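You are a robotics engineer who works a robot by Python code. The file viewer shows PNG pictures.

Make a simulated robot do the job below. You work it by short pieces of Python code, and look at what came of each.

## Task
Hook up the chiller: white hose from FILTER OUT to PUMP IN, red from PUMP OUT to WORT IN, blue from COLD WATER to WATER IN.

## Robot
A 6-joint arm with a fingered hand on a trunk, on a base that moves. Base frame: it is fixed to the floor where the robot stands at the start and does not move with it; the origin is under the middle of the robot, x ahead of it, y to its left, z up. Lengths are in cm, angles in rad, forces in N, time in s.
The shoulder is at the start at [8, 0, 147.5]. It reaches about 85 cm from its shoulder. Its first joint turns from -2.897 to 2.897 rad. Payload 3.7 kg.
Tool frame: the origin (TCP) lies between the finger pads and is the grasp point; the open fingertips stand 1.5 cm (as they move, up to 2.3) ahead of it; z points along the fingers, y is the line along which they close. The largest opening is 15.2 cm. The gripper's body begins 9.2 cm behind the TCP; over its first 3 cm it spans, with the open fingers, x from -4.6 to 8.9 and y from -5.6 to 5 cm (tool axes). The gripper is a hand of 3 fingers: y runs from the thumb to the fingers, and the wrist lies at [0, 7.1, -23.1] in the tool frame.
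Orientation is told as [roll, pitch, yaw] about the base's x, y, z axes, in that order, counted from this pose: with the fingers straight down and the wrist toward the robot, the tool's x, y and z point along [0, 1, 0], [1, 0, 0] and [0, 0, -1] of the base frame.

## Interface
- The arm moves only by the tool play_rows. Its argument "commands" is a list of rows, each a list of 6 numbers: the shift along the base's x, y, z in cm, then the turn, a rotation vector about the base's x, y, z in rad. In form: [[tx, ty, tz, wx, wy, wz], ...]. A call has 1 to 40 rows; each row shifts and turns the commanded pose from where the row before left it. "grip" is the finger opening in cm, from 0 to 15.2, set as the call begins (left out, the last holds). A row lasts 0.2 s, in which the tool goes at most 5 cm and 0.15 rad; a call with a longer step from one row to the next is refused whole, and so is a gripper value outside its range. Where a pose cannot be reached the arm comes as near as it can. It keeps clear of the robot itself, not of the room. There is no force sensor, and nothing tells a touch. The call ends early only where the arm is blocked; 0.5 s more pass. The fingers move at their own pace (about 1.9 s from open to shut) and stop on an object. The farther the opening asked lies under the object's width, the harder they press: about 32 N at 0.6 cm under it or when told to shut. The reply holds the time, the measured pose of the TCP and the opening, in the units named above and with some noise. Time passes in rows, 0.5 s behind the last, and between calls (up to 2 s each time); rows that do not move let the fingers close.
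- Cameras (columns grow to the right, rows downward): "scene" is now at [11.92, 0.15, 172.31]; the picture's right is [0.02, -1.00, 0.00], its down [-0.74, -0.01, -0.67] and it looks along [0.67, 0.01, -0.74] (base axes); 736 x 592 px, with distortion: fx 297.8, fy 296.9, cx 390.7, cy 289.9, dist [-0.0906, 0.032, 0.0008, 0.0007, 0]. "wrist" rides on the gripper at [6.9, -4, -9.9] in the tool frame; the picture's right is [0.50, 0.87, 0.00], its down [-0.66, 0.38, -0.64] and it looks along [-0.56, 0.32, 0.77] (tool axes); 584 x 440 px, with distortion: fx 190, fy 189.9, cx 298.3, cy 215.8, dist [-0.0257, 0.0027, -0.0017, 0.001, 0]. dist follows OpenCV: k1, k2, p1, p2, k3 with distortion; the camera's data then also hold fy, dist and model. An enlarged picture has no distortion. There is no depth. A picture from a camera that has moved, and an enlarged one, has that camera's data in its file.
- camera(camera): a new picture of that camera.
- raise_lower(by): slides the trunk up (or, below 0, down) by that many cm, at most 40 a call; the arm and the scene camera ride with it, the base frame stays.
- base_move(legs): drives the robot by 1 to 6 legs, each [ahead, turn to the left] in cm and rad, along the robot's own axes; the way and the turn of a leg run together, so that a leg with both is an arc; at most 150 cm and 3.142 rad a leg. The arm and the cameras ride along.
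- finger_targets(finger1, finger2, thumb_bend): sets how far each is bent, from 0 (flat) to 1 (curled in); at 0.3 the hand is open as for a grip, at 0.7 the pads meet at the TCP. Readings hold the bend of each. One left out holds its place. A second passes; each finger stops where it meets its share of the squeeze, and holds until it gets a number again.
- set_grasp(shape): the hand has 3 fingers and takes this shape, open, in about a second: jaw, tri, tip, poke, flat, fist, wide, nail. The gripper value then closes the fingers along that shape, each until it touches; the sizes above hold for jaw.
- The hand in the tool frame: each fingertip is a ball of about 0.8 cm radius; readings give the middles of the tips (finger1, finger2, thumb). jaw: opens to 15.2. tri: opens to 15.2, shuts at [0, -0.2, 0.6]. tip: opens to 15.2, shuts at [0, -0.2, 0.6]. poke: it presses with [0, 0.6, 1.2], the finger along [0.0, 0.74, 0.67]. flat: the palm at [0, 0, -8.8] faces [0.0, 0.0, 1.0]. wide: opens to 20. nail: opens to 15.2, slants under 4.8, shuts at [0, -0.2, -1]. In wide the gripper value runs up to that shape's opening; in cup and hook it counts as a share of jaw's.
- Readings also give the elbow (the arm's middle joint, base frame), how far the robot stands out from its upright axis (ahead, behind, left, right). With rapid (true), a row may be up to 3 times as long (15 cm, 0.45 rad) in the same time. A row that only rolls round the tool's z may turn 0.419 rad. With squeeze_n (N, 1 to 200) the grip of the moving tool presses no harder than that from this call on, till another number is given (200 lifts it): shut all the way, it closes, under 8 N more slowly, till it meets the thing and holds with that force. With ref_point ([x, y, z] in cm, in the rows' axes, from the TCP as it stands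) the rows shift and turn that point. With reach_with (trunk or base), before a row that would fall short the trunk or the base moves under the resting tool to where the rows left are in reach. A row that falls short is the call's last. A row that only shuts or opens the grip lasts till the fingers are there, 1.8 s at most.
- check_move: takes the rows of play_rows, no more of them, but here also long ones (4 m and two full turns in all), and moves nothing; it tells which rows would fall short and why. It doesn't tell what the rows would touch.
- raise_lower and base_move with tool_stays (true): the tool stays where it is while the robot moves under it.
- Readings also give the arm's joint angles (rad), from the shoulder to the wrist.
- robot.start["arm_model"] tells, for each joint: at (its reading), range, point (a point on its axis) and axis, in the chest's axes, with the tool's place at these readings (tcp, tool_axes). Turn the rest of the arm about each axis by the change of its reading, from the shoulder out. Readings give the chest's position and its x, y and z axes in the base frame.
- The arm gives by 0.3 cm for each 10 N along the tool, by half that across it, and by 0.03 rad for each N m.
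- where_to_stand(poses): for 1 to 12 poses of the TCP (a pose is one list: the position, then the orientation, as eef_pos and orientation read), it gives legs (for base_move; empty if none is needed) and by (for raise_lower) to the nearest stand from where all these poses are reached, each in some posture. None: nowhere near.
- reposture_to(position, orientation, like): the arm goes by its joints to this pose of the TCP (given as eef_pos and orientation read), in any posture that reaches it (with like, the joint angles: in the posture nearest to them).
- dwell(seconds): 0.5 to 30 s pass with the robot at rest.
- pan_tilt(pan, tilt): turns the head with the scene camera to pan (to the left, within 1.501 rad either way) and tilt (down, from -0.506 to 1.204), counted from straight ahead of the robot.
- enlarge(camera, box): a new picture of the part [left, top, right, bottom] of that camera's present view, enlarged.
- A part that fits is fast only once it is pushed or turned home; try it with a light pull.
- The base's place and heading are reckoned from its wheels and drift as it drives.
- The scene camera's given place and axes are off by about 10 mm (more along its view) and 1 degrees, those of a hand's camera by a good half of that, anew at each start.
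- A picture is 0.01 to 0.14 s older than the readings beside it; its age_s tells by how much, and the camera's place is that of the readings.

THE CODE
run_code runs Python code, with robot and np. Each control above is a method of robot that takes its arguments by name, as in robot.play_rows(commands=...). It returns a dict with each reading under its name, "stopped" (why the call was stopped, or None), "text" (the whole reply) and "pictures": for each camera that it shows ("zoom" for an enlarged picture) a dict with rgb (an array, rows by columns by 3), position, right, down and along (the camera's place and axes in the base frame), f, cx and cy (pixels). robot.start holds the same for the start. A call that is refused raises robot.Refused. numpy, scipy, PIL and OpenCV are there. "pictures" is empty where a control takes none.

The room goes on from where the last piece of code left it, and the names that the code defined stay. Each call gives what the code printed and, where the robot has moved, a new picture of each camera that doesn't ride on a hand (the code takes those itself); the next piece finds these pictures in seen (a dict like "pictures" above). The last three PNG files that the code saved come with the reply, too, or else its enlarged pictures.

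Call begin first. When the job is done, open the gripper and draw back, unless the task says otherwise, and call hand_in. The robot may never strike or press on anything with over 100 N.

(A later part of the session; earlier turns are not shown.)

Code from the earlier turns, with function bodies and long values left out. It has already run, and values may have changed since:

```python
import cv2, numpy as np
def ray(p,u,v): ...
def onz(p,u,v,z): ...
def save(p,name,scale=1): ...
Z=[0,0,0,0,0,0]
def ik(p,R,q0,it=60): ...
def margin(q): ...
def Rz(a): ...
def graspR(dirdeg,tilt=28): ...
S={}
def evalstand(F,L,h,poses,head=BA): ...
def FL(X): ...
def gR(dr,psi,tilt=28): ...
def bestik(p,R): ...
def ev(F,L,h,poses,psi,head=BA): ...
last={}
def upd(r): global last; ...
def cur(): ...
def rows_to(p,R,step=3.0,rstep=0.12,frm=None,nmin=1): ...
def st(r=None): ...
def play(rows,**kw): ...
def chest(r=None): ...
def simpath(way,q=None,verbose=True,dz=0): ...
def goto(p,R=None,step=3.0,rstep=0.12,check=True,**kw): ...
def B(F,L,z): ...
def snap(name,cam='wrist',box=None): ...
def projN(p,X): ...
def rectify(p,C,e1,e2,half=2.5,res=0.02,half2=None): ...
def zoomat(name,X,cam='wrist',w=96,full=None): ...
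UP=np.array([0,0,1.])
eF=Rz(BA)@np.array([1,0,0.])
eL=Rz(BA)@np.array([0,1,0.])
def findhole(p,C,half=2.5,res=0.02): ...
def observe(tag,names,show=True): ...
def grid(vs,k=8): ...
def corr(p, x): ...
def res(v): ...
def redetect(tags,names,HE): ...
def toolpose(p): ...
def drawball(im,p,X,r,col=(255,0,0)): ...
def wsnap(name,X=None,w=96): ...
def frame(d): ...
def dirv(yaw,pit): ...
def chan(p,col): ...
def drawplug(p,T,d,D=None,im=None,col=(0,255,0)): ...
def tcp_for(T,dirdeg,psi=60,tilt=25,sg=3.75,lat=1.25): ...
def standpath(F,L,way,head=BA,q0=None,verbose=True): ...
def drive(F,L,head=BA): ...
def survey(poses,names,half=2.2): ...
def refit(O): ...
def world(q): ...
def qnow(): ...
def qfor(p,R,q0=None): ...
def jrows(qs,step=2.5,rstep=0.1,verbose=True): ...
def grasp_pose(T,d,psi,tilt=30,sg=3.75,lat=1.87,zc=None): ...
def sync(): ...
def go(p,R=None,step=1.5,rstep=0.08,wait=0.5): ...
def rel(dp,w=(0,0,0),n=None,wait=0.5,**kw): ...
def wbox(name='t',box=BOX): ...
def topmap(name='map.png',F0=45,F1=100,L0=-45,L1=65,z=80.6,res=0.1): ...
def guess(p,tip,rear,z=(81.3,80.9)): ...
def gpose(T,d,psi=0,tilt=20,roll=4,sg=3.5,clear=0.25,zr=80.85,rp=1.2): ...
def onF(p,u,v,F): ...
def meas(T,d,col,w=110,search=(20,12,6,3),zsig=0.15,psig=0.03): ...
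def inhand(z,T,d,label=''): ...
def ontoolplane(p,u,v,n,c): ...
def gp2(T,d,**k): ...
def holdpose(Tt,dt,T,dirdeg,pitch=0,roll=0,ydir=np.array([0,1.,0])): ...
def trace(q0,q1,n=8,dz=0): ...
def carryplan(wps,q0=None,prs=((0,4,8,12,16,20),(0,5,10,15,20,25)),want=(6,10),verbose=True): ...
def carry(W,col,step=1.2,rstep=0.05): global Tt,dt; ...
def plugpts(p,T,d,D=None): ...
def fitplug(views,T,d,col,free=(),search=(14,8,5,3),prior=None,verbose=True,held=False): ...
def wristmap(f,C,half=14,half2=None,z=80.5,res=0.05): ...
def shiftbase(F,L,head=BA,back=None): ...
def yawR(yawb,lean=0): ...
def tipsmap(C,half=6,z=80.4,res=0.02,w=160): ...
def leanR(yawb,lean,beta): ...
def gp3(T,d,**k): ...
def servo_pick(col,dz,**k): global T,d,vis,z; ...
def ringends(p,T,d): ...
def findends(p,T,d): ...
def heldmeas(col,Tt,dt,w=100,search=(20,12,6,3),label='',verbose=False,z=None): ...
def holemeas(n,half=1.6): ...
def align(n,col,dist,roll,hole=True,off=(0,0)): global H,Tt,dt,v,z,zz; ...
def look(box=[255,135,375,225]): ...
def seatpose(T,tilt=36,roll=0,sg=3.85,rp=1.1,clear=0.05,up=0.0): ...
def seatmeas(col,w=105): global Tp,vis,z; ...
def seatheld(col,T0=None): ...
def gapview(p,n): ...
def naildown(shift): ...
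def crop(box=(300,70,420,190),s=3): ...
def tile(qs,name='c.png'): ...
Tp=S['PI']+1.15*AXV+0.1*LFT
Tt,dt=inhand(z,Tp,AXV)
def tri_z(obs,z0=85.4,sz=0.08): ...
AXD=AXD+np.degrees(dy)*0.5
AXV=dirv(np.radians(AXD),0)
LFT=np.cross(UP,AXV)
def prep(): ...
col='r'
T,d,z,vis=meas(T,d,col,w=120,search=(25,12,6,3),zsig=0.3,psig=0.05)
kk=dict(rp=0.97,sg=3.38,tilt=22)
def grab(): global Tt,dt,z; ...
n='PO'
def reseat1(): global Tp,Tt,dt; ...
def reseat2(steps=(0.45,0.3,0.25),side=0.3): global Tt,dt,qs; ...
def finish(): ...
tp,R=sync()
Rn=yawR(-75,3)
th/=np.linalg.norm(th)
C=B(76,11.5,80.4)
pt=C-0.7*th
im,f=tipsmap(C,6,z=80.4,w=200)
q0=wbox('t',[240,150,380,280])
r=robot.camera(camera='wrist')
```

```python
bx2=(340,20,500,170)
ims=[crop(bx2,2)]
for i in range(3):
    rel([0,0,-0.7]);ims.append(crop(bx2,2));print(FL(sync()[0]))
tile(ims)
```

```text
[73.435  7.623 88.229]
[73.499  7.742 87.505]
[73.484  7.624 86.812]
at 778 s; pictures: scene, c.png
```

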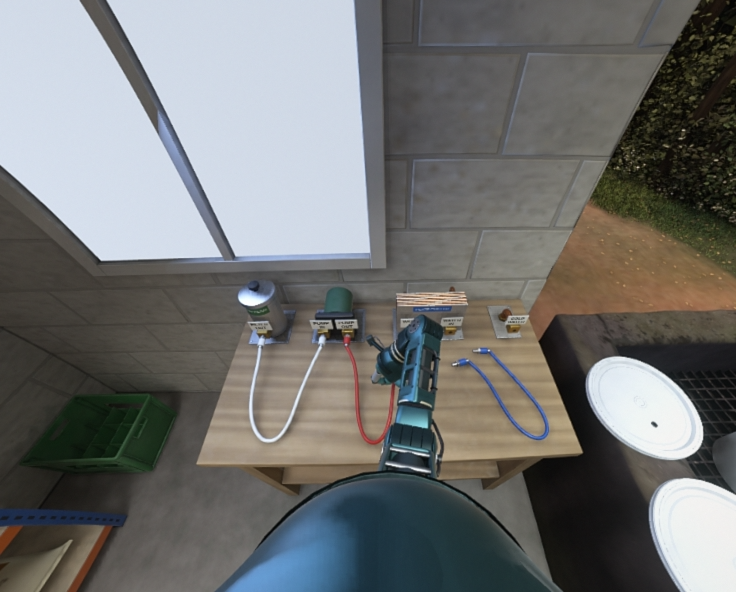

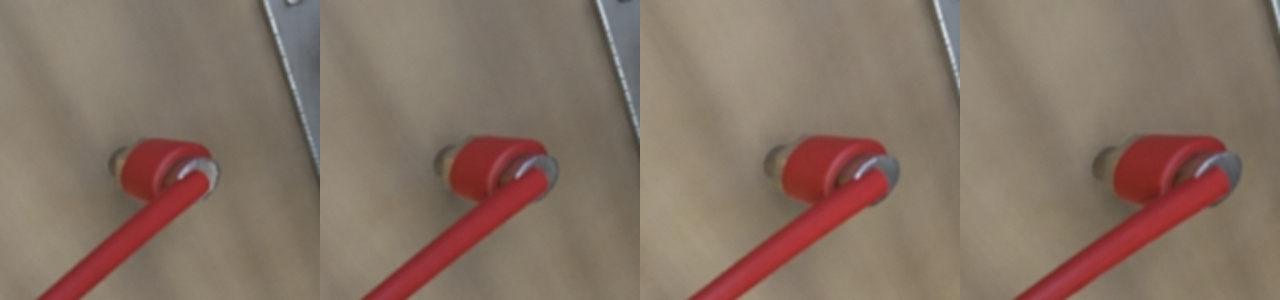

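```python
u=-(eF*np.cos(np.radians(15))+eL*np.sin(np.radians(15)))
ims=[];prev=np.array([0,86.8])
for back,zz_ in [(1.8,86.7),(3.5,85.8),(5.0,83.8),(5.8,81.8)]:
    rel((back-prev[0])*u+[0,0,zz_-prev[1]]);prev=np.array([back,zz_])
    ims.append(crop((320,0,520,200),2));print(FL(sync()[0]))
tile(ims);topmap()
```

```text
[71.861  7.258 86.676]
[70.159  6.848 85.768]
[68.631  6.453 83.743]
[67.785  6.181 81.687]
at 785 s; pictures: scene, c.png, map.png
```

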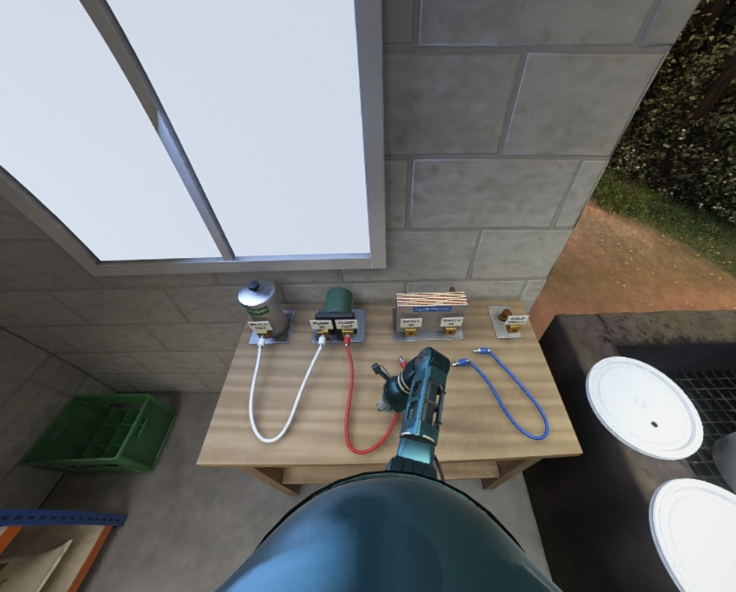

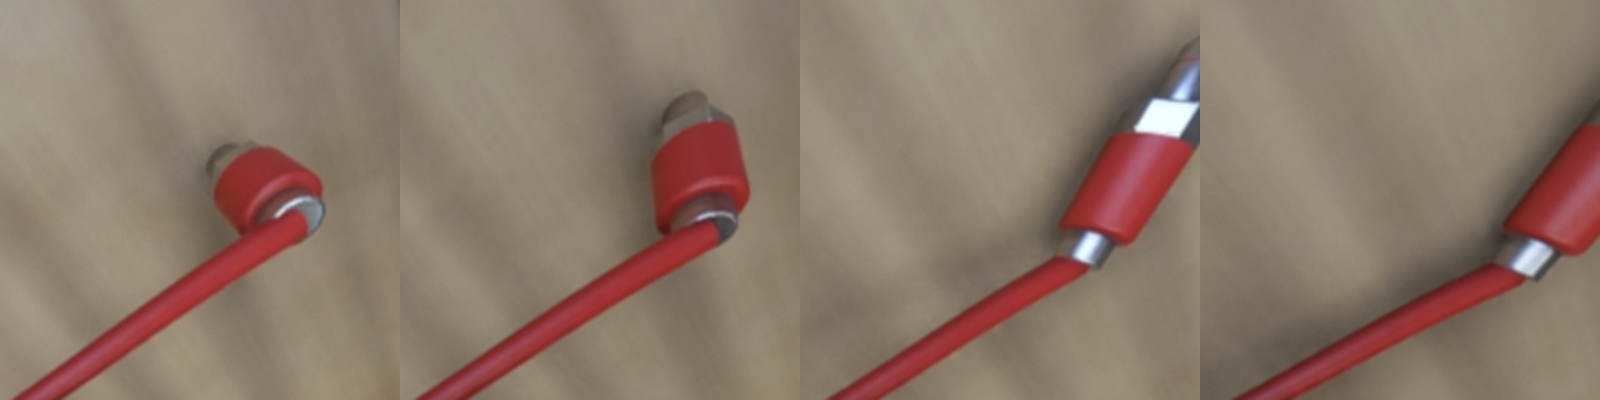

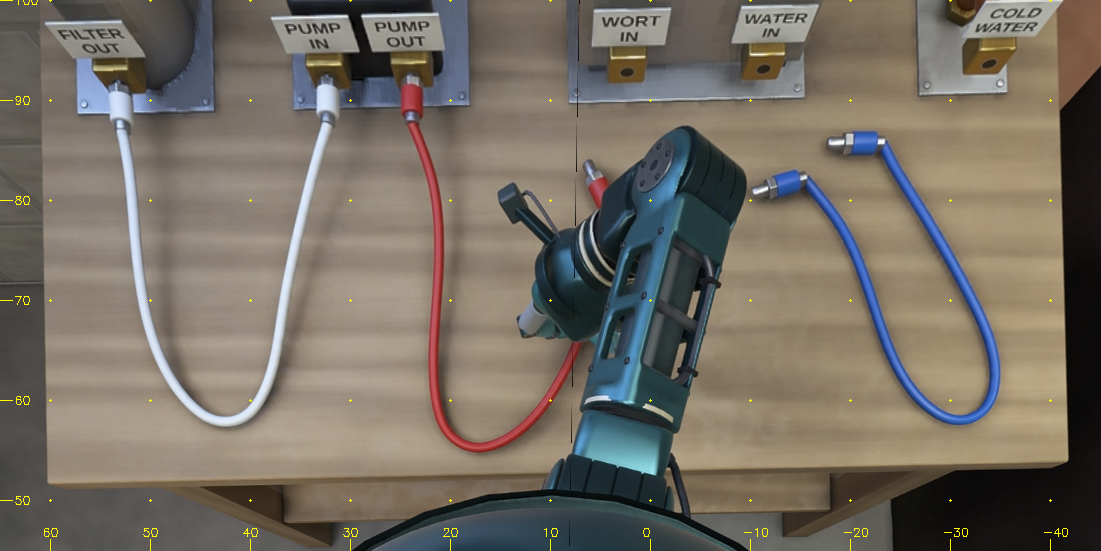

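```python
rel([0,0,-1.3]);upd(robot.dwell(seconds=1))
play([Z]*4,grip=4.2);upd(robot.dwell(seconds=1.5))
rel([0,0,2.0]);rel([0,0,5.0])
upd(robot.raise_lower(by=-3,tool_stays=True))
prep()
T=B(84.5,5.8,81.0);d=dirv(np.radians(10.5+20),0)
pg,Rg=gp3(T,d);print(FL(pg))
simpath([(pg+[0,0,6]-1*eF,Rg),(pg,Rg),holdpose(Tt*0+np.array([3.03,-1.04,2.2]),np.array([0.935,0.048,0.352]),S['WO']-5.5*AXV,AXD,0,8),holdpose(np.array([3.03,-1.04,2.2]),np.array([0.935,0.048,0.352]),S['WO']+2*AXV,AXD,0,8)])
go(pg+[0,0,6]-1*eF,Rg,step=2)
z=wsnap('m',T-2.6*d,170);save(z,'v.png')
```

```text
!! time: 794.8
eef_pos: [65.66, 18.58, 87.07]
orientation: [0.052, -0.013, -1.121]
gripper_width: 4.13
shape: nail
bend: [0.64, 0.64, 0.51]
fingertips: [[2.57, 1.56, -1.04], [-2.53, 1.39, -1.02], [-0.01, -2.94, -0.95]]
joint angles: [0.246, 0.246, 0.0, 1.518, 0.677, -2.016, 1.239]
elbow: [41.35, 14.13, 108.87]
out of reach, approached as far as the arm can: row 9 (row 9: joint 5 at its end (1 is at the shoulder); short by 0.4 cm and 0.0 rad)
joints allow a turn about the tool's z of: [1.745, 0.0]
trunk travel left (down, up): [-77.1, 6.9]
robot x, y, heading: [21.82, 13.83, 0.165]
stands out: [52.1, 26.8, 30.4, 30.4]
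chest position: [21.62, 13.68, 140.97]
chest axes: [[0.9869, 0.1616, -0.0001], [-0.1616, 0.9869, 0.0], [0.0001, 0.0, 1.0]]
head pan, tilt: [0.016, 0.834]
[[1.05, 0.53, 0.6], [-0.95, 0.61, 0.62], [-0.08, -3.78, 0.62]]
[[0.86, 0.52, 0.66], [-0.76, 0.45, 0.63], [-0.08, -3.78, 0.62]] [0.7, 0.7, 0.54]
[81.443  3.112 81.837]
   [78.5 17.7 87.8] [ 0.328  0.54   0.     1.007  0.754 -1.775  0.82 ] minmargin 0.03 sing 1.78 True
   [79.5 17.9 81.8] [ 0.32   0.754  0.     0.339  0.745 -1.436  0.517] minmargin 0.3 sing 1.44 True
   [79.7 15.6 86.6] [ 0.28   0.428  0.     1.186  0.638 -1.541  1.074] minmargin 0.46 sing 1.54 True
   [87.1 17.  86.6] [ 0.236  0.78   0.     0.529  0.668 -1.272  0.922] minmargin 0.49 sing 1.27 True
at [80.46   3.084 87.73 ] err [ 0.017 -0.029 -0.107] [-0.077  0.077 -0.047] None
at 803 s; pictures: scene, v.png
```

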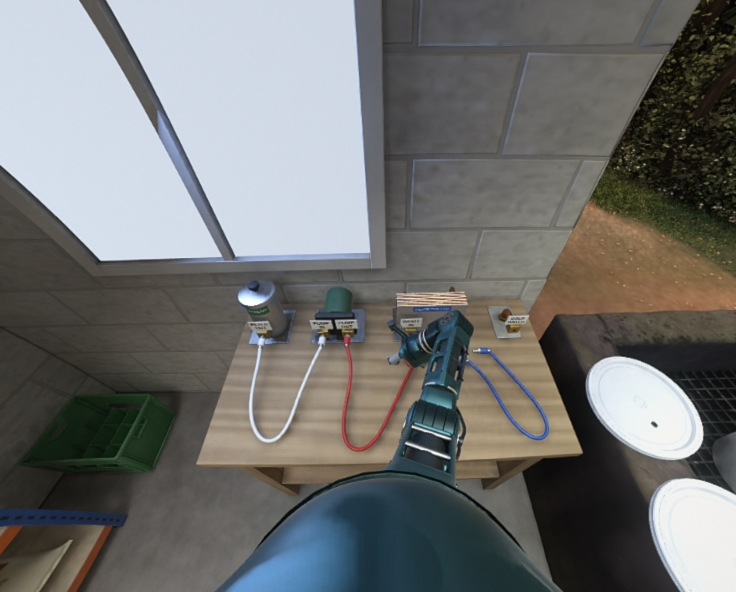

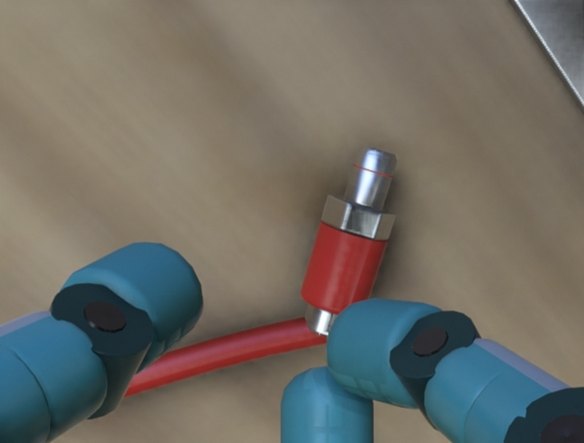

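```python
print(chest()[0])
T,d=guess(z,(382,152),(321,333),z=(81.0,80.95))
T,d,z,vis=meas(T,d,col,w=140,search=(25,12,6,3),zsig=0.3,psig=0.05);inhand(z,T,d);v0=vis
pg,Rg=gp3(T,d,**kk);print(FL(pg))
for dz in (0,-3,-6):
    print(dz);simpath([(pg+[0,0,3.5],Rg),(pg,Rg),holdpose(np.array([3.03,-1.04,2.2]),np.array([0.935,0.048,0.352]),S['WO']-5.5*AXV,AXD,0,8),holdpose(np.array([3.03,-1.04,2.2]),np.array([0.935,0.048,0.352]),S['WO']+2*AXV,AXD,0,8)],dz=dz)
save(vis,'v.png')
```

```text
[ 21.64  13.67 140.97]
guess [85.307  4.618 81.   ] len 5.735693225577539
tip [85.281  4.724 80.925] yaw 42.12 pitch -0.57 res 0.22 n 67 sd [0.016 0.025 0.065 0.007 0.014] {}
 tip in tool [2.471 0.216 8.13 ] dir [ 0.916 -0.202  0.346]  f1 s=4.12 lat=0.42 up=6.43 | f2 s=5.60 lat=0.80 up=5.89 | th s=4.13 lat=4.81 up=6.22 |
[82.988  1.558 81.814]
0
   [81.3 16.7 85.3] [ 0.35   1.045  0.    -0.153  0.668 -1.392  0.211] minmargin -0.19 sing 1.39 False
   [81.3 16.7 81.8] [ 0.35   1.     0.    -0.153  0.652 -1.353  0.187] minmargin -0.19 sing 1.35 False
   [79.7 15.6 86.6] [ 0.28   1.246  0.    -0.717  1.041 -0.76   0.205] minmargin -0.75 sing 0.76 False
   [87.1 17.  86.6] [ 0.236  1.037  0.    -0.063  0.769 -1.018  0.68 ] minmargin -0.6 sing 0.82 True
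-3
   [81.3 16.7 85.3] [ 0.351  0.797  0.     0.516  0.684 -1.731  0.474] minmargin 0.23 sing 1.73 True
   [81.3 16.7 81.8] [ 0.351  0.772  0.     0.462  0.66  -1.671  0.422] minmargin 0.32 sing 1.67 False
   [79.7 15.6 86.6] [ 0.28   0.425  0.     1.306  0.639 -1.635  1.144] minmargin 0.33 sing 1.63 True
   [87.1 17.  86.6] [ 0.236  0.715  0.     0.78   0.641 -1.419  1.038] minmargin 0.43 sing 1.42 True
-6
   [81.3 16.7 85.3] [ 0.351  0.732  0.     0.767  0.712 -1.874  0.596] minmargin 0.13 sing 1.83 True
   [81.3 16.7 81.8] [ 0.351  0.821  0.     0.444  0.68  -1.694  0.443] minmargin 0.21 sing 1.69 True
   [79.7 15.6 86.6] [ 0.28   0.432  0.     1.407  0.646 -1.722  1.209] minmargin 0.23 sing 1.72 True
   [87.1 17.  86.6] [ 0.236  0.694  0.     0.936  0.634 -1.528  1.119] minmargin 0.34 sing 1.53 True
at 803 s; pictures: v.png
```

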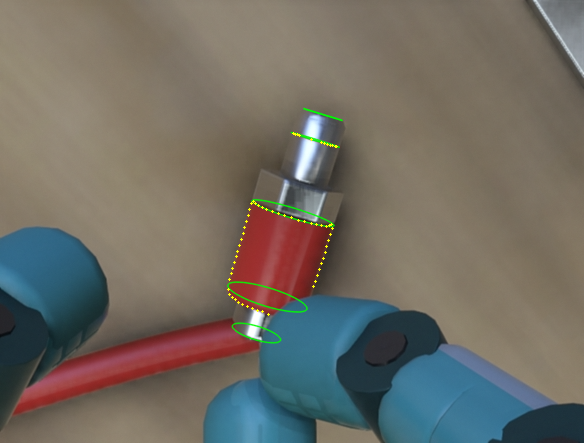

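```python
r=upd(robot.raise_lower(by=-6,tool_stays=True));st();print(chest()[0])
go(pg+[0,0,3.5],Rg)
T,d,z,vis=meas(T,d,col,w=120,search=(25,12,6,3),zsig=0.3,psig=0.05);inhand(z,T,d)
servo_pick(col,1.8,**kk);servo_pick(col,0.6,**kk);v1=vis;servo_pick(col,-0.05,**kk)
tile([v1,vis]);print(FL(last['eef_pos']))
```

```text
t 805.0 pos [78.68, 17.81, 87.85] ori [0.349, 0.018, -1.038] q [0.33, 0.534, 0.0, 1.246, 0.803, -1.943, 0.988] stopped None
[ 21.54  13.84 135.05]
at [83.197  1.487 85.201] err [ 0.208 -0.07  -0.112] [-0.026 -0.257  0.212] None
tip [85.392  4.734 80.934] yaw 42.03 pitch -0.38 res 0.21 n 76 sd [0.01  0.017 0.046 0.005 0.009] {}
 tip in tool [ 1.691 -1.538  5.324] dir [0.923 0.005 0.384]  f1 s=2.55 lat=-2.13 up=3.96 | f2 s=4.05 lat=-2.06 up=3.36 | th s=3.45 lat=2.17 up=3.70 |
tip [85.26   4.752 80.935] yaw 42.08 pitch -0.36 res 0.09 n 78 sd [0.007 0.013 0.033 0.003 0.006] {}
 tip in tool [ 2.354 -1.438  3.831] dir [ 0.927 -0.005  0.374]  f1 s=2.58 lat=-1.99 up=2.34 | f2 s=4.10 lat=-1.90 up=1.77 | th s=3.45 lat=2.32 up=2.11 |
tip [85.304  4.71  80.95 ] yaw 41.61 pitch -0.2 res 0.1 n 69 sd [0.007 0.012 0.031 0.003 0.006] {}
 tip in tool [ 2.799 -1.366  2.786] dir [0.925 0.011 0.379]  f1 s=2.58 lat=-1.93 up=1.20 | f2 s=4.09 lat=-1.87 up=0.62 | th s=3.51 lat=2.36 up=0.95 |
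tip [85.326  5.05  80.886] yaw 43.23 pitch -0.09 res 0.17 n 66 sd [0.007 0.012 0.029 0.003 0.006] {}
 tip in tool [ 3.208 -1.708  2.217] dir [ 0.925 -0.026  0.379]  f1 s=2.82 lat=-2.16 up=0.52 | f2 s=4.27 lat=-2.01 up=-0.08 | th s=3.59 lat=2.16 up=0.26 |
[82.91   1.547 81.76 ]
at 811 s; pictures: scene, c.png
```

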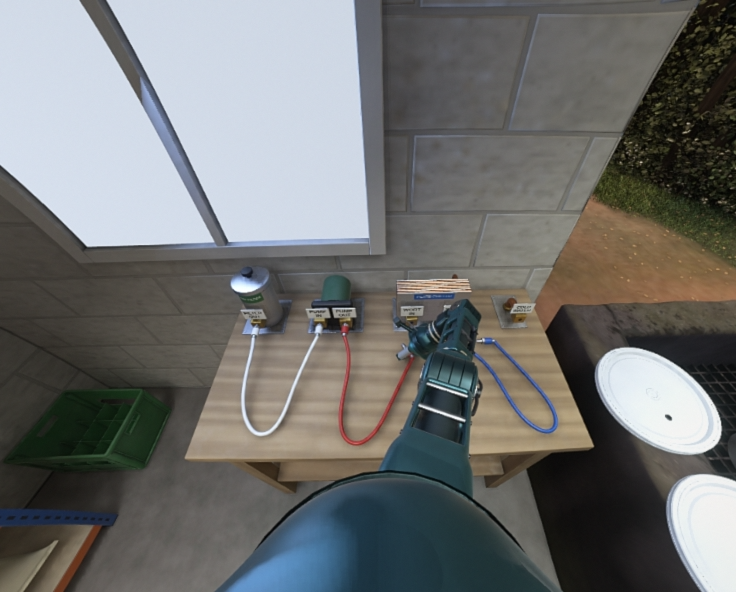

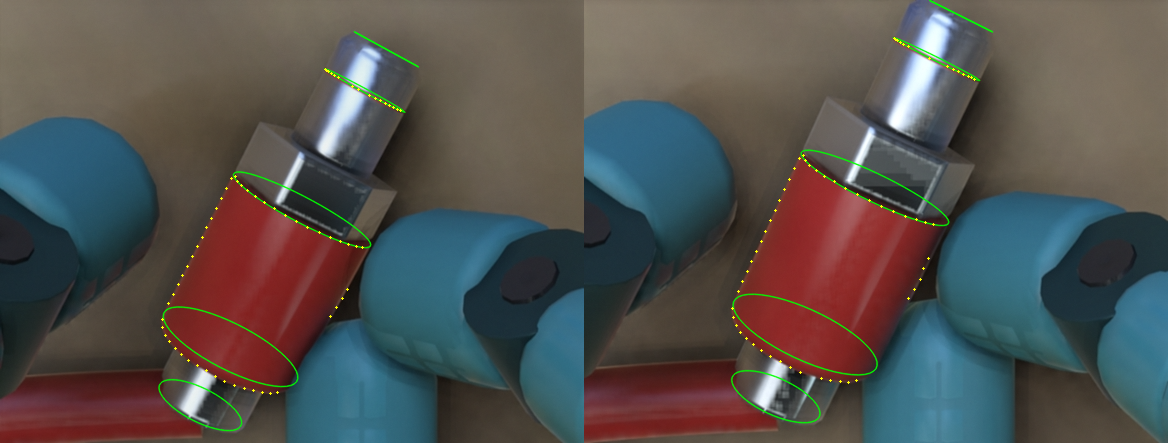

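```python
servo_pick(col,-0.02,**kk)
tp,R=z['tool'];f2w=tp+R@np.array(last['fingertips'][1]);s2=-(f2w-T)@d
if s2<4.25: grab()
else: print('not yet',s2);save(vis,'v.png')
```

```text
Traceback (most recent call last):
  File "code178", line 1, in <module>
    servo_pick(col,-0.02,**kk)
    ~~~~~~~~~~^^^^^^^^^^^^^^^^
  File "code91", line 5, in servo_pick
    qfor(pg,Rg)
    ~~~~^^^^^^^
  File "code29", line 8, in qfor
    assert ok and margin(q)>0.02,(q,ok,margin(q));return q
           ^^^^^^^^^^^^^^^^^^^^^
AssertionError: (array([ 0.348,  0.923,  0.   ,  0.21 ,  0.666, -1.6  ,  0.349]), False, np.float64(0.17478323382132233))
at 811 s; pictures: none, as the robot has not moved
```

```python
rel([0,0,0.7])
r=upd(robot.raise_lower(by=-2.5,tool_stays=True));st();print(chest()[0])
T,d,z,vis=meas(T,d,col,w=110);inhand(z,T,d)
servo_pick(col,0.3,**kk);servo_pick(col,-0.02,**kk)
save(vis,'v.png')
```

```text
t 813.1 pos [81.35, 16.7, 82.43] ori [0.388, 0.015, -0.841] q [0.353, 0.731, 0.0, 0.749, 0.71, -1.854, 0.583] stopped None
[ 21.7   13.9  132.63]
tip [85.323  4.894 80.952] yaw 43.3 pitch -0.38 res 0.05 n 74 sd [0.008 0.013 0.032 0.003 0.007] {}
 tip in tool [ 2.884 -1.675  2.805] dir [ 0.924 -0.026  0.381]  f1 s=2.75 lat=-2.14 up=1.18 | f2 s=4.19 lat=-1.99 up=0.58 | th s=3.52 lat=2.18 up=0.93 |
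tip [85.161  5.28  80.861] yaw 44.85 pitch -0.19 res 0.18 n 74 sd [0.007 0.011 0.029 0.003 0.006] {}
 tip in tool [ 3.017 -1.699  2.533] dir [ 0.924 -0.03   0.381]  f1 s=2.77 lat=-2.15 up=0.86 | f2 s=4.22 lat=-1.99 up=0.27 | th s=3.53 lat=2.18 up=0.63 |
tip [85.201  5.35  80.938] yaw 46.39 pitch -0.12 res 0.16 n 68 sd [0.008 0.011 0.03  0.003 0.006] {}
 tip in tool [ 3.101 -1.703  2.218] dir [ 0.926 -0.028  0.378]  f1 s=2.72 lat=-2.16 up=0.55 | f2 s=4.17 lat=-2.00 up=-0.04 | th s=3.49 lat=2.17 up=0.32 |
at 816 s; pictures: scene, v.png
```

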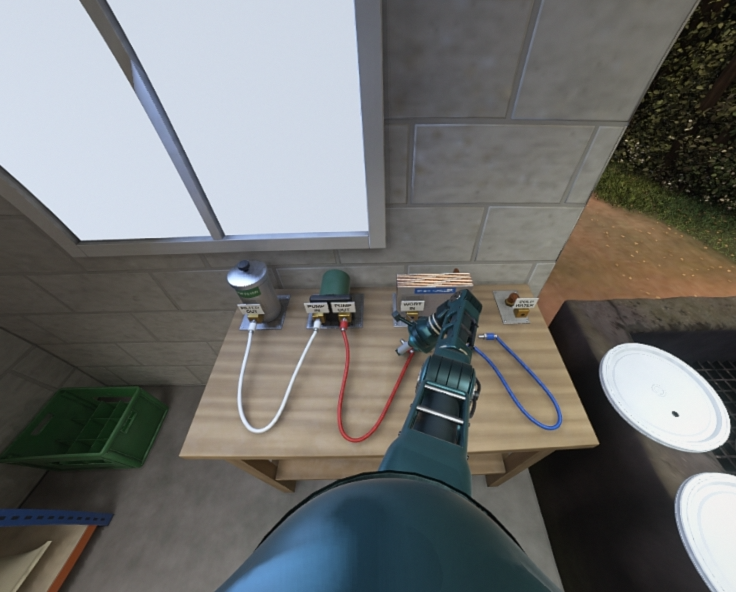

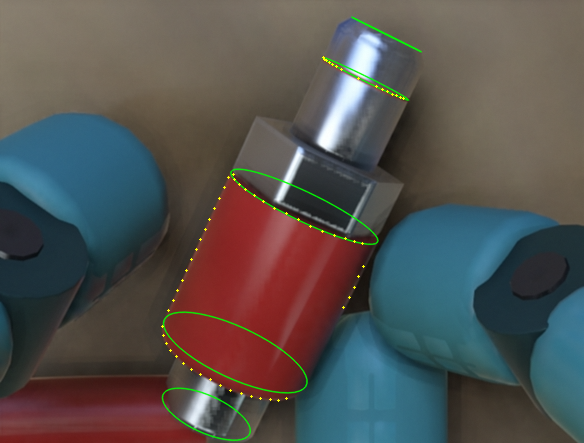

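```python
grab()
```

```text
tip in tool [ 3.101 -1.703  2.218] dir [ 0.926 -0.028  0.378]  f1 s=2.72 lat=-2.16 up=0.55 | f2 s=4.17 lat=-2.00 up=-0.04 | th s=3.49 lat=2.17 up=0.32 |
[[0.92, 0.56, 0.77], [-0.95, 0.45, 0.64], [0.0, -2.51, 0.94]]
 tip in tool [ 3.097 -0.961  2.356] dir [0.923 0.056 0.381]  f1 s=2.53 lat=-1.68 up=0.60 | f2 s=4.31 lat=-1.65 up=0.00 | th s=3.48 lat=1.35 up=0.16 |
 tip in tool [ 3.096 -0.965  2.365] dir [0.921 0.053 0.385]  f1 s=2.54 lat=-1.68 up=0.60 | f2 s=4.32 lat=-1.65 up=-0.00 | th s=3.48 lat=1.36 up=0.15 |
at 818 s; pictures: scene, c.png
```

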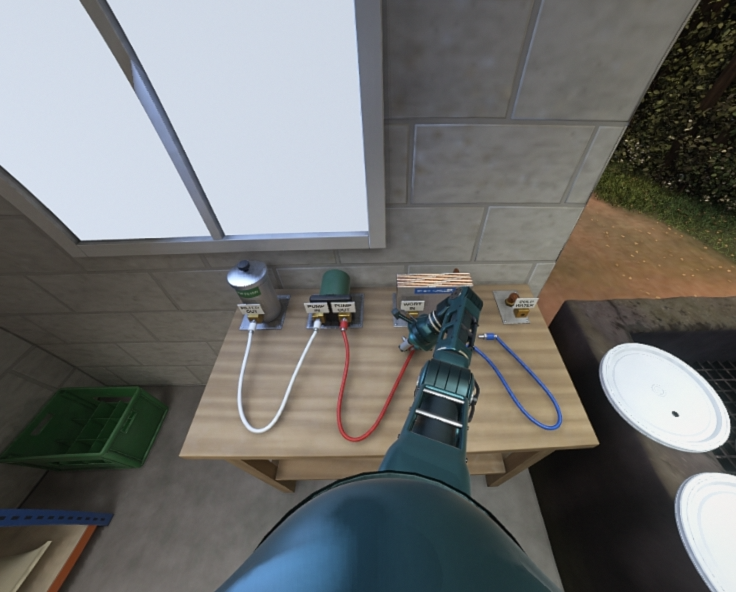

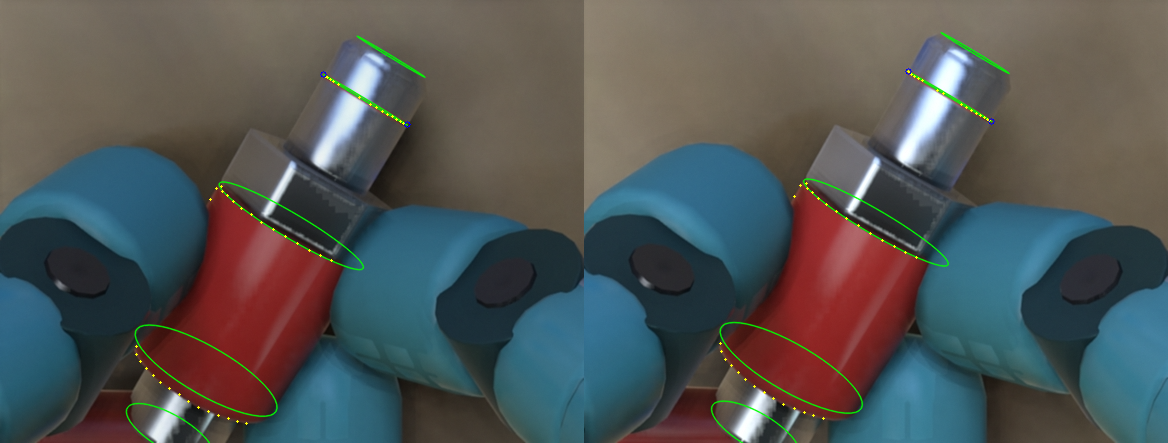

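```python
n='WO'
W=[holdpose(Tt,dt,B(85,4,83.5),AXD+22,0,3),holdpose(Tt,dt,B(85,3,85),AXD+10,0,6),holdpose(Tt,dt,S[n]-5.2*AXV,AXD,0,8)]
simpath(W+[holdpose(Tt,dt,S[n]+2*AXV,AXD,0,8)])
carry(W,col)
hv1=align(n,col,4.0,8)
hv2=align(n,col,3.0,8)
hv3=align(n,col,2.7,8)
tile([hv1,hv2,hv3],'v.png')
r=robot.camera(camera='wrist'); save(r['pictures']['wrist'],'w0.png',2)
```

```text
[80.3 16.5 84.5] [ 0.343  0.57   0.     1.156  0.737 -1.922  0.809] minmargin 0.09 sing 1.92 True
   [79.9 16.1 86.1] [ 0.317  0.474  0.     1.397  0.721 -1.858  1.061] minmargin 0.11 sing 1.86 True
   [79.9 15.6 86.6] [ 0.289  0.427  0.     1.503  0.667 -1.777  1.233] minmargin 0.19 sing 1.78 True
   [86.9 17.  86.6] [ 0.245  0.655  0.     1.095  0.646 -1.608  1.157] minmargin 0.28 sing 1.61 True
 tip in tool [ 3.097 -0.964  2.363] dir [0.922 0.051 0.383]  f1 s=2.54 lat=-1.62 up=0.72 | f2 s=4.32 lat=-1.63 up=0.13 | th s=3.48 lat=1.38 up=0.05 |
 tip in tool [ 3.101 -0.966  2.353] dir [0.923 0.048 0.381]  f1 s=2.54 lat=-1.57 up=0.80 | f2 s=4.33 lat=-1.61 up=0.21 | th s=3.48 lat=1.38 up=-0.02 |
 tip in tool [ 3.103 -0.968  2.348] dir [0.924 0.048 0.38 ]  f1 s=2.54 lat=-1.55 up=0.85 | f2 s=4.33 lat=-1.60 up=0.26 | th s=3.47 lat=1.38 up=-0.07 |
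tip [84.998  1.94  85.628] yaw 10.98 pitch 0.15 res 0.11 n 60 sd [0.004 0.015 0.027 0.004 0.006] {}
 tip in tool [ 3.103 -0.967  2.348] dir [0.924 0.048 0.38 ]  f1 s=2.54 lat=-1.55 up=0.85 | f2 s=4.33 lat=-1.60 up=0.26 | th s=3.48 lat=1.38 up=-0.07 |
hole R 0.715 e 0.005 plane [90.279  2.105 85.574] size [90.316  2.068 85.491] z [90.325  2.06  85.472]
hole - tip: along 5.32 left 0.12 up -0.15
tip [86.287  2.047 85.435] yaw 10.52 pitch 0.19 res 0.22 n 62 sd [0.004 0.014 0.028 0.004 0.007] {}
 tip in tool [ 3.1   -0.967  2.351] dir [0.924 0.047 0.38 ]  f1 s=2.54 lat=-1.54 up=0.86 | f2 s=4.33 lat=-1.60 up=0.27 | th s=3.47 lat=1.38 up=-0.07 |
hole R 0.72 e 0.001 plane [90.279  2.096 85.513] size [90.28   2.095 85.511] z [90.293  2.077 85.472]
hole - tip: along 4.00 left 0.03 up 0.06
tip [87.215  1.866 85.383] yaw 10.59 pitch -0.17 res 0.1 n 61 sd [0.004 0.015 0.028 0.004 0.007] {}
 tip in tool [ 3.104 -0.968  2.345] dir [0.924 0.048 0.378]  f1 s=2.54 lat=-1.55 up=0.86 | f2 s=4.32 lat=-1.60 up=0.27 | th s=3.47 lat=1.38 up=-0.07 |
hole R 0.746 e 0.005 plane [90.279  1.739 85.041] size [90.164  1.944 85.492] z [90.169  1.935 85.472]
hole - tip: along 2.95 left 0.07 up 0.10
at 826 s; pictures: scene, v.png, w0.png
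```

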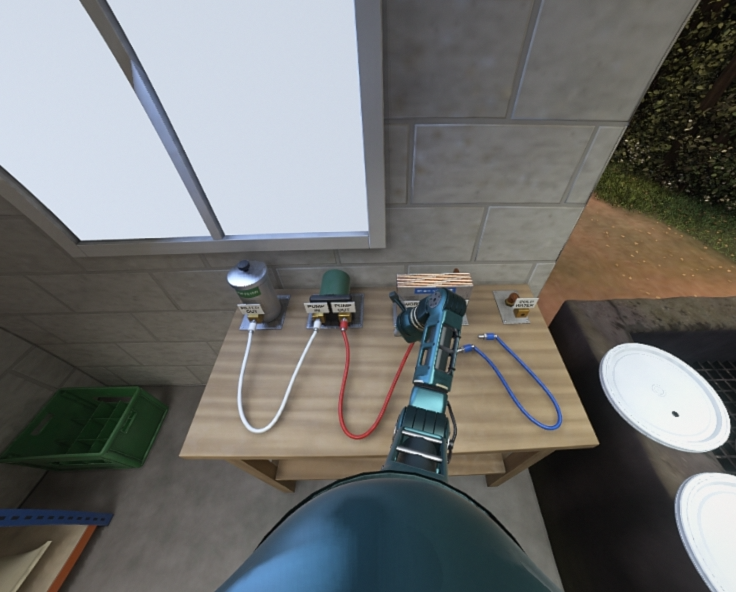

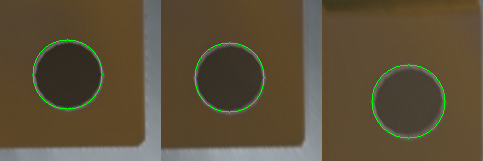

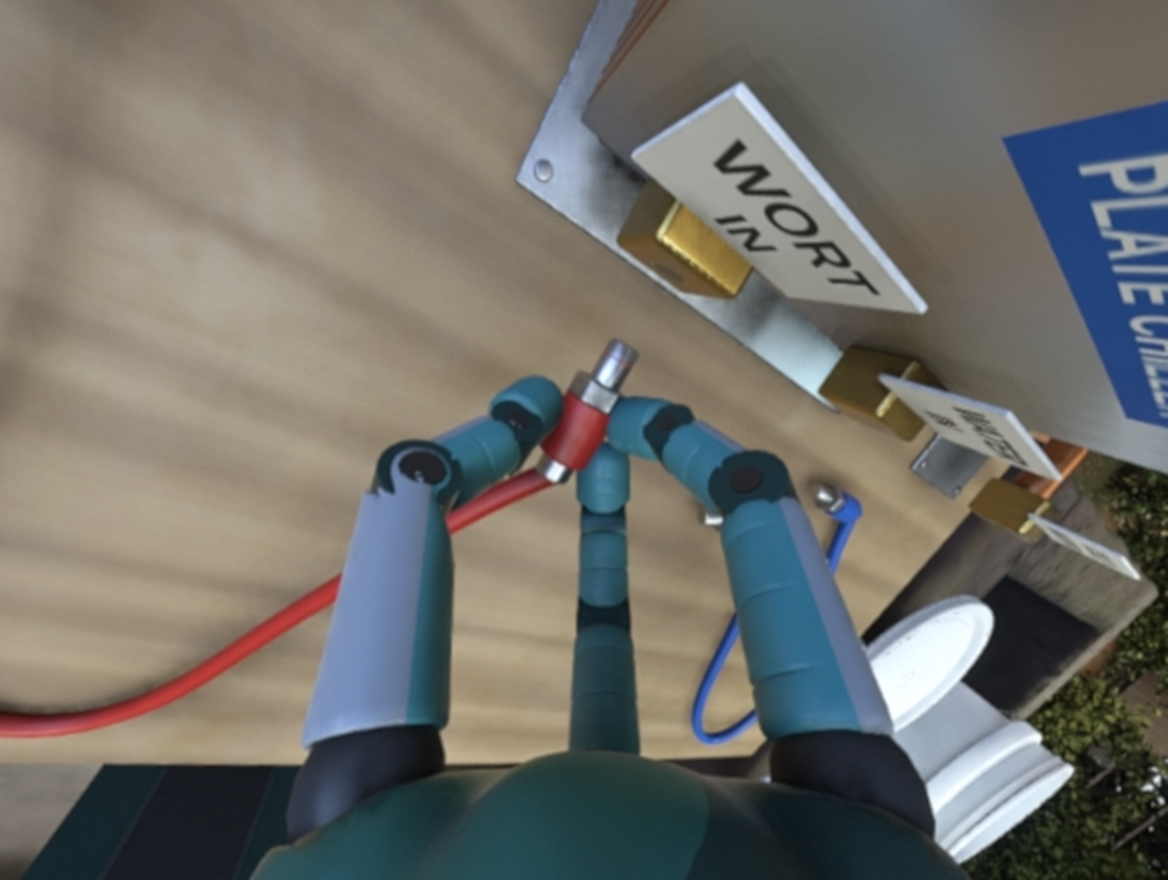

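```python
f=wsnap('f')
def onF(p,u,v,F):
    o,d_=ray(p,u,v);t=(F-o@eF)/(d_@eF);return FL(o+t*d_)
print('cam',FL(np.array(f['position'])))
print('chiller bottom-left corner on plate z80.3',FL(onz(f,583/2,117/2,80.3)))
for F in (93,93.5):
    print(F,onF(f,1003/2,138/2,F),onF(f,1128/2,418/2,F),onF(f,1167/2,100/2,F))
sc=robot.enlarge(camera='scene',box=[380,260,490,340])['pictures']['zoom'];save(sc,'v.png')
im=rectify(f,B(93.2,0,91),-eL,-UP,12,0.04);save(im,'m.png')
```

```text
cam [87.387  7.875 98.015]
chiller bottom-left corner on plate z80.3 [94.241  6.275 80.3  ]
93 [93.     1.983 93.224] [93.    -9.012 93.339] [93.     2.019 94.808]
93.5 [93.5    1.458 92.797] [ 93.5   -10.516  92.923] [93.5    1.497 94.522]
at 826 s; pictures: v.png, m.png
```

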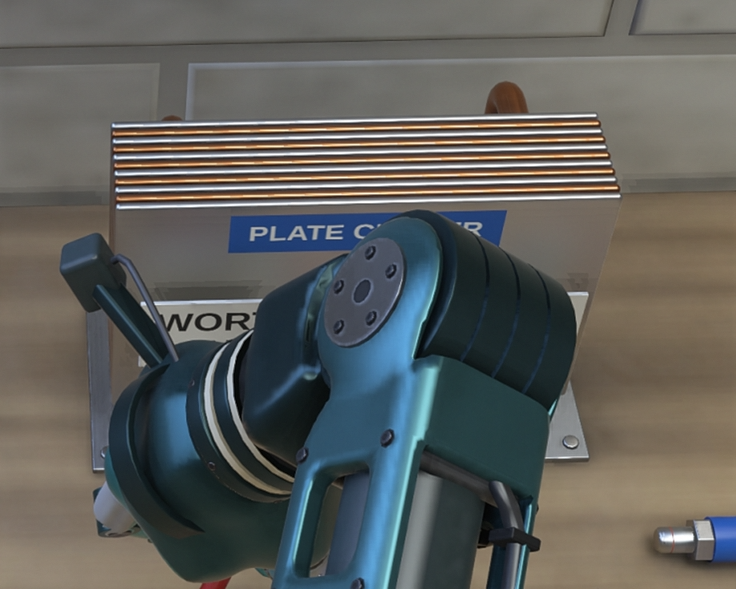

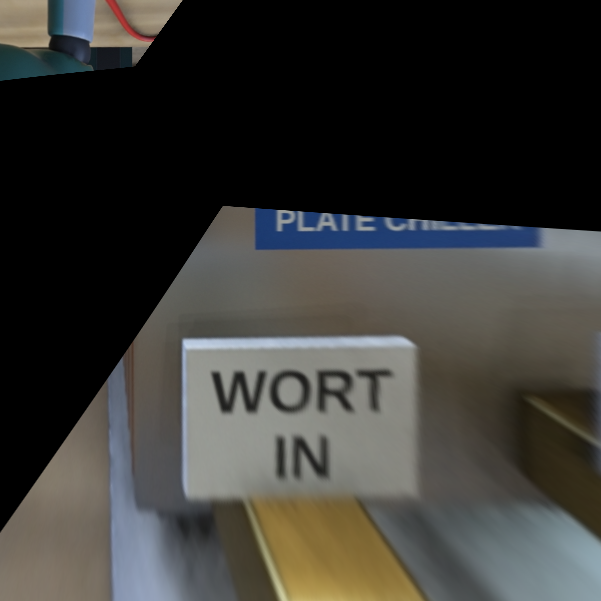

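```python
S['WO']=B(90.26,2.03,85.47)
def enter():
    rel(2.4*AXV);q0=look()
    rel(0.5*AXV);q1=look()
    rel(0.4*AXV);q2=look()
    tile([q0,q1,q2])
enter()
```

```text
tip [89.997  2.086 85.433] eef [86.28   1.014 86.52 ] [[0.92, 0.56, 0.77], [-0.95, 0.45, 0.64], [0.0, -2.51, 0.94]] None
tip [90.571  2.05  85.343] eef [86.836  1.053 86.61 ] [[0.92, 0.56, 0.77], [-0.95, 0.45, 0.64], [0.0, -2.51, 0.94]] None
tip [90.692  1.936 85.317] eef [86.998  0.993 86.52 ] [[0.92, 0.56, 0.77], [-0.95, 0.45, 0.64], [0.0, -2.51, 0.94]] None
at 829 s; pictures: scene, c.png
```

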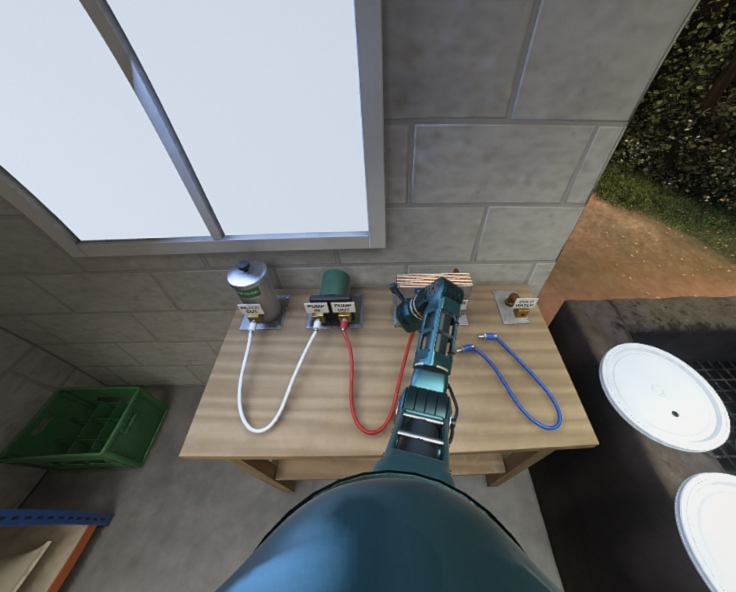

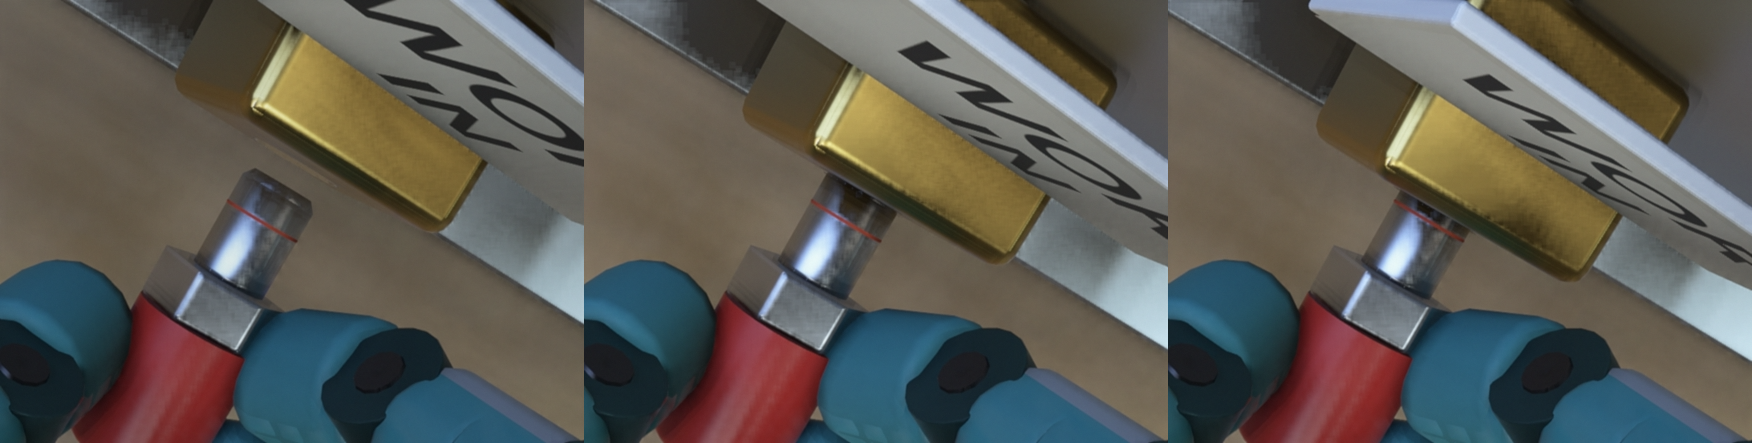

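```python
qs=[]
for s_ in (0.4,0.35,0.45):
    rel(s_*AXV);qs.append(look())
tile(qs)
```

```text
tip [91.151  1.883 85.518] eef [87.447  1.001 86.63 ] [[1.08, 0.46, 0.83], [-1.02, 0.67, 0.84], [0.01, -2.4, 0.81]] None
tip [91.381  2.109 85.467] eef [87.638  1.047 86.64 ] [[0.99, 0.6, 0.72], [-1.02, 0.67, 0.84], [-0.01, -2.58, 0.88]] None
tip [91.334  2.043 85.56 ] eef [87.87   1.034 86.67 ] [[0.88, 0.49, 0.73], [-1.0, 0.56, 0.9], [-0.01, -2.58, 0.88]] None
at 833 s; pictures: scene, c.png
```

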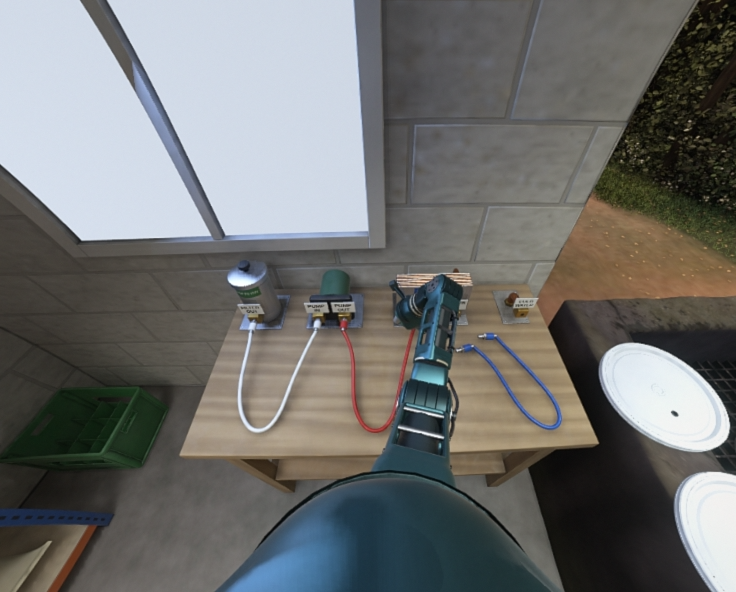

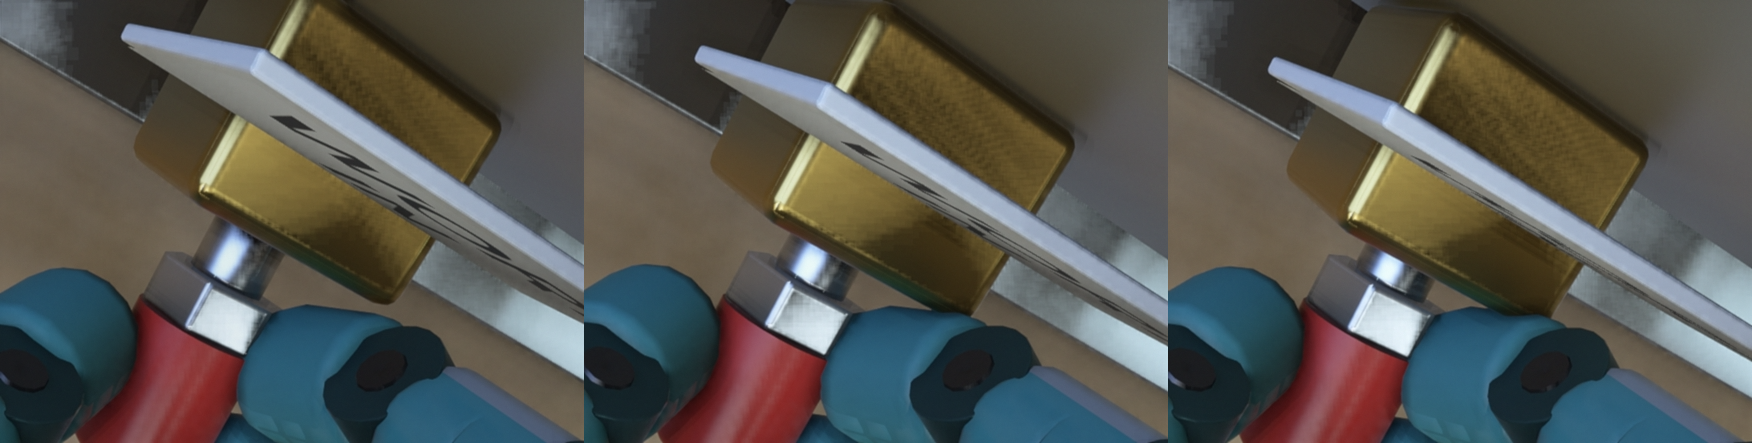

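```python
qs=[]
rel(-0.9*AXV);qs.append(look())
rel(0.85*AXV);qs.append(look())
tile(qs,'v.png')
```

```text
tip [91.465  2.089 85.497] eef [87.788  0.978 86.67 ] [[0.89, 0.53, 0.75], [-1.0, 0.56, 0.9], [-0.01, -2.41, 0.82]] None
tip [91.477  1.876 85.444] eef [87.944  0.939 86.58 ] [[0.94, 0.56, 0.68], [-1.1, 0.59, 0.8], [-0.01, -2.41, 0.82]] None
at 835 s; pictures: scene, v.png
```

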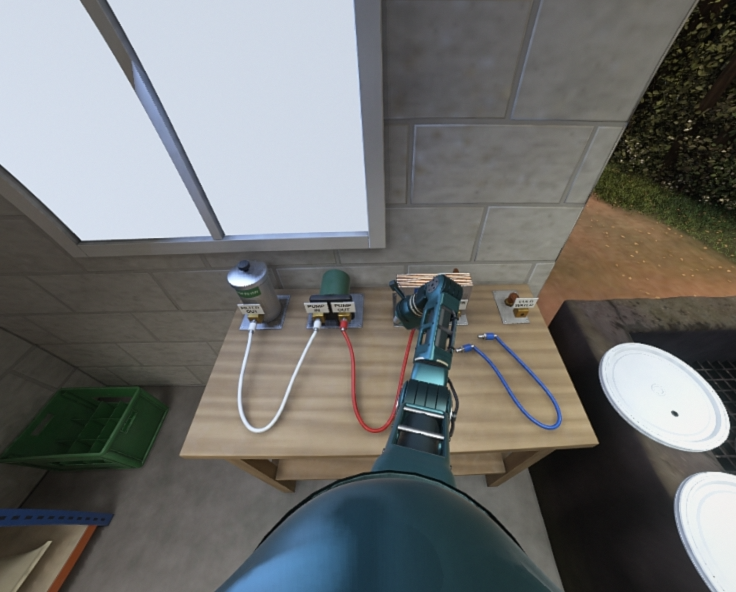

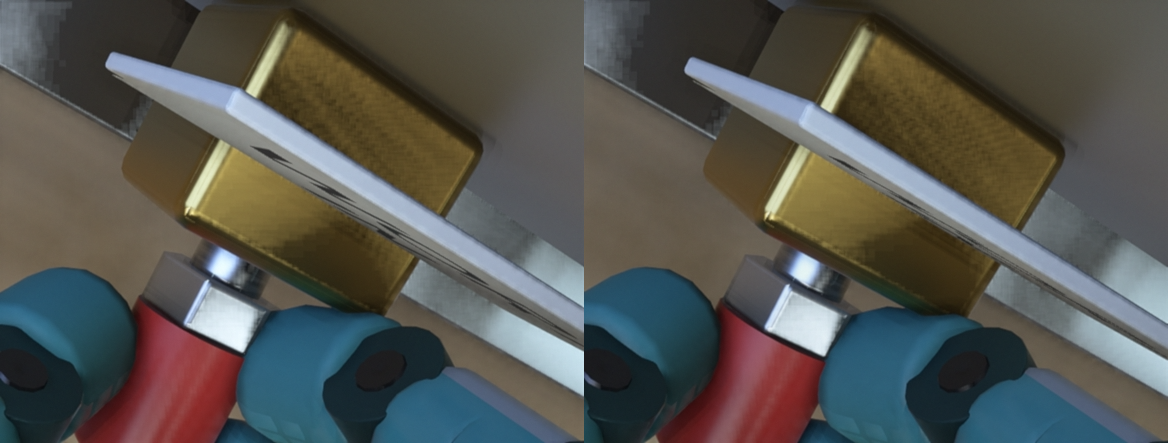

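```python
rel(-0.6*AXV)
reseat1()
```

```text
at [87.429  0.304 86.186] err [ 0.061 -0.011  0.093] [ 0.117  0.031 -0.061] None
tip [91.456  1.973 85.421] yaw 8.72 pitch 0.01 res 0.31 n 60 sd [0.004 0.019 0.035 0.005 0.003] {}
 tip in tool [ 2.877 -1.716  2.892] dir [ 0.809 -0.001  0.587]  f1 s=2.73 lat=-2.23 up=0.84 | f2 s=4.06 lat=-1.81 up=0.47 | th s=3.72 lat=2.57 up=-0.01 |
[ 1.196 -0.057 -0.049]
tip [91.297  1.951 85.397] yaw 8.59 pitch 0.01 res 0.27 n 58 sd [0.004 0.018 0.032 0.005 0.003] {}
 tip in tool [ 3.007 -1.602  2.828] dir [ 0.811 -0.001  0.585]  f1 s=2.80 lat=-2.13 up=0.71 | f2 s=4.13 lat=-1.71 up=0.34 | th s=3.79 lat=2.68 up=-0.13 |
[ 1.037 -0.079 -0.073]
at 842 s; pictures: scene, c.png
```

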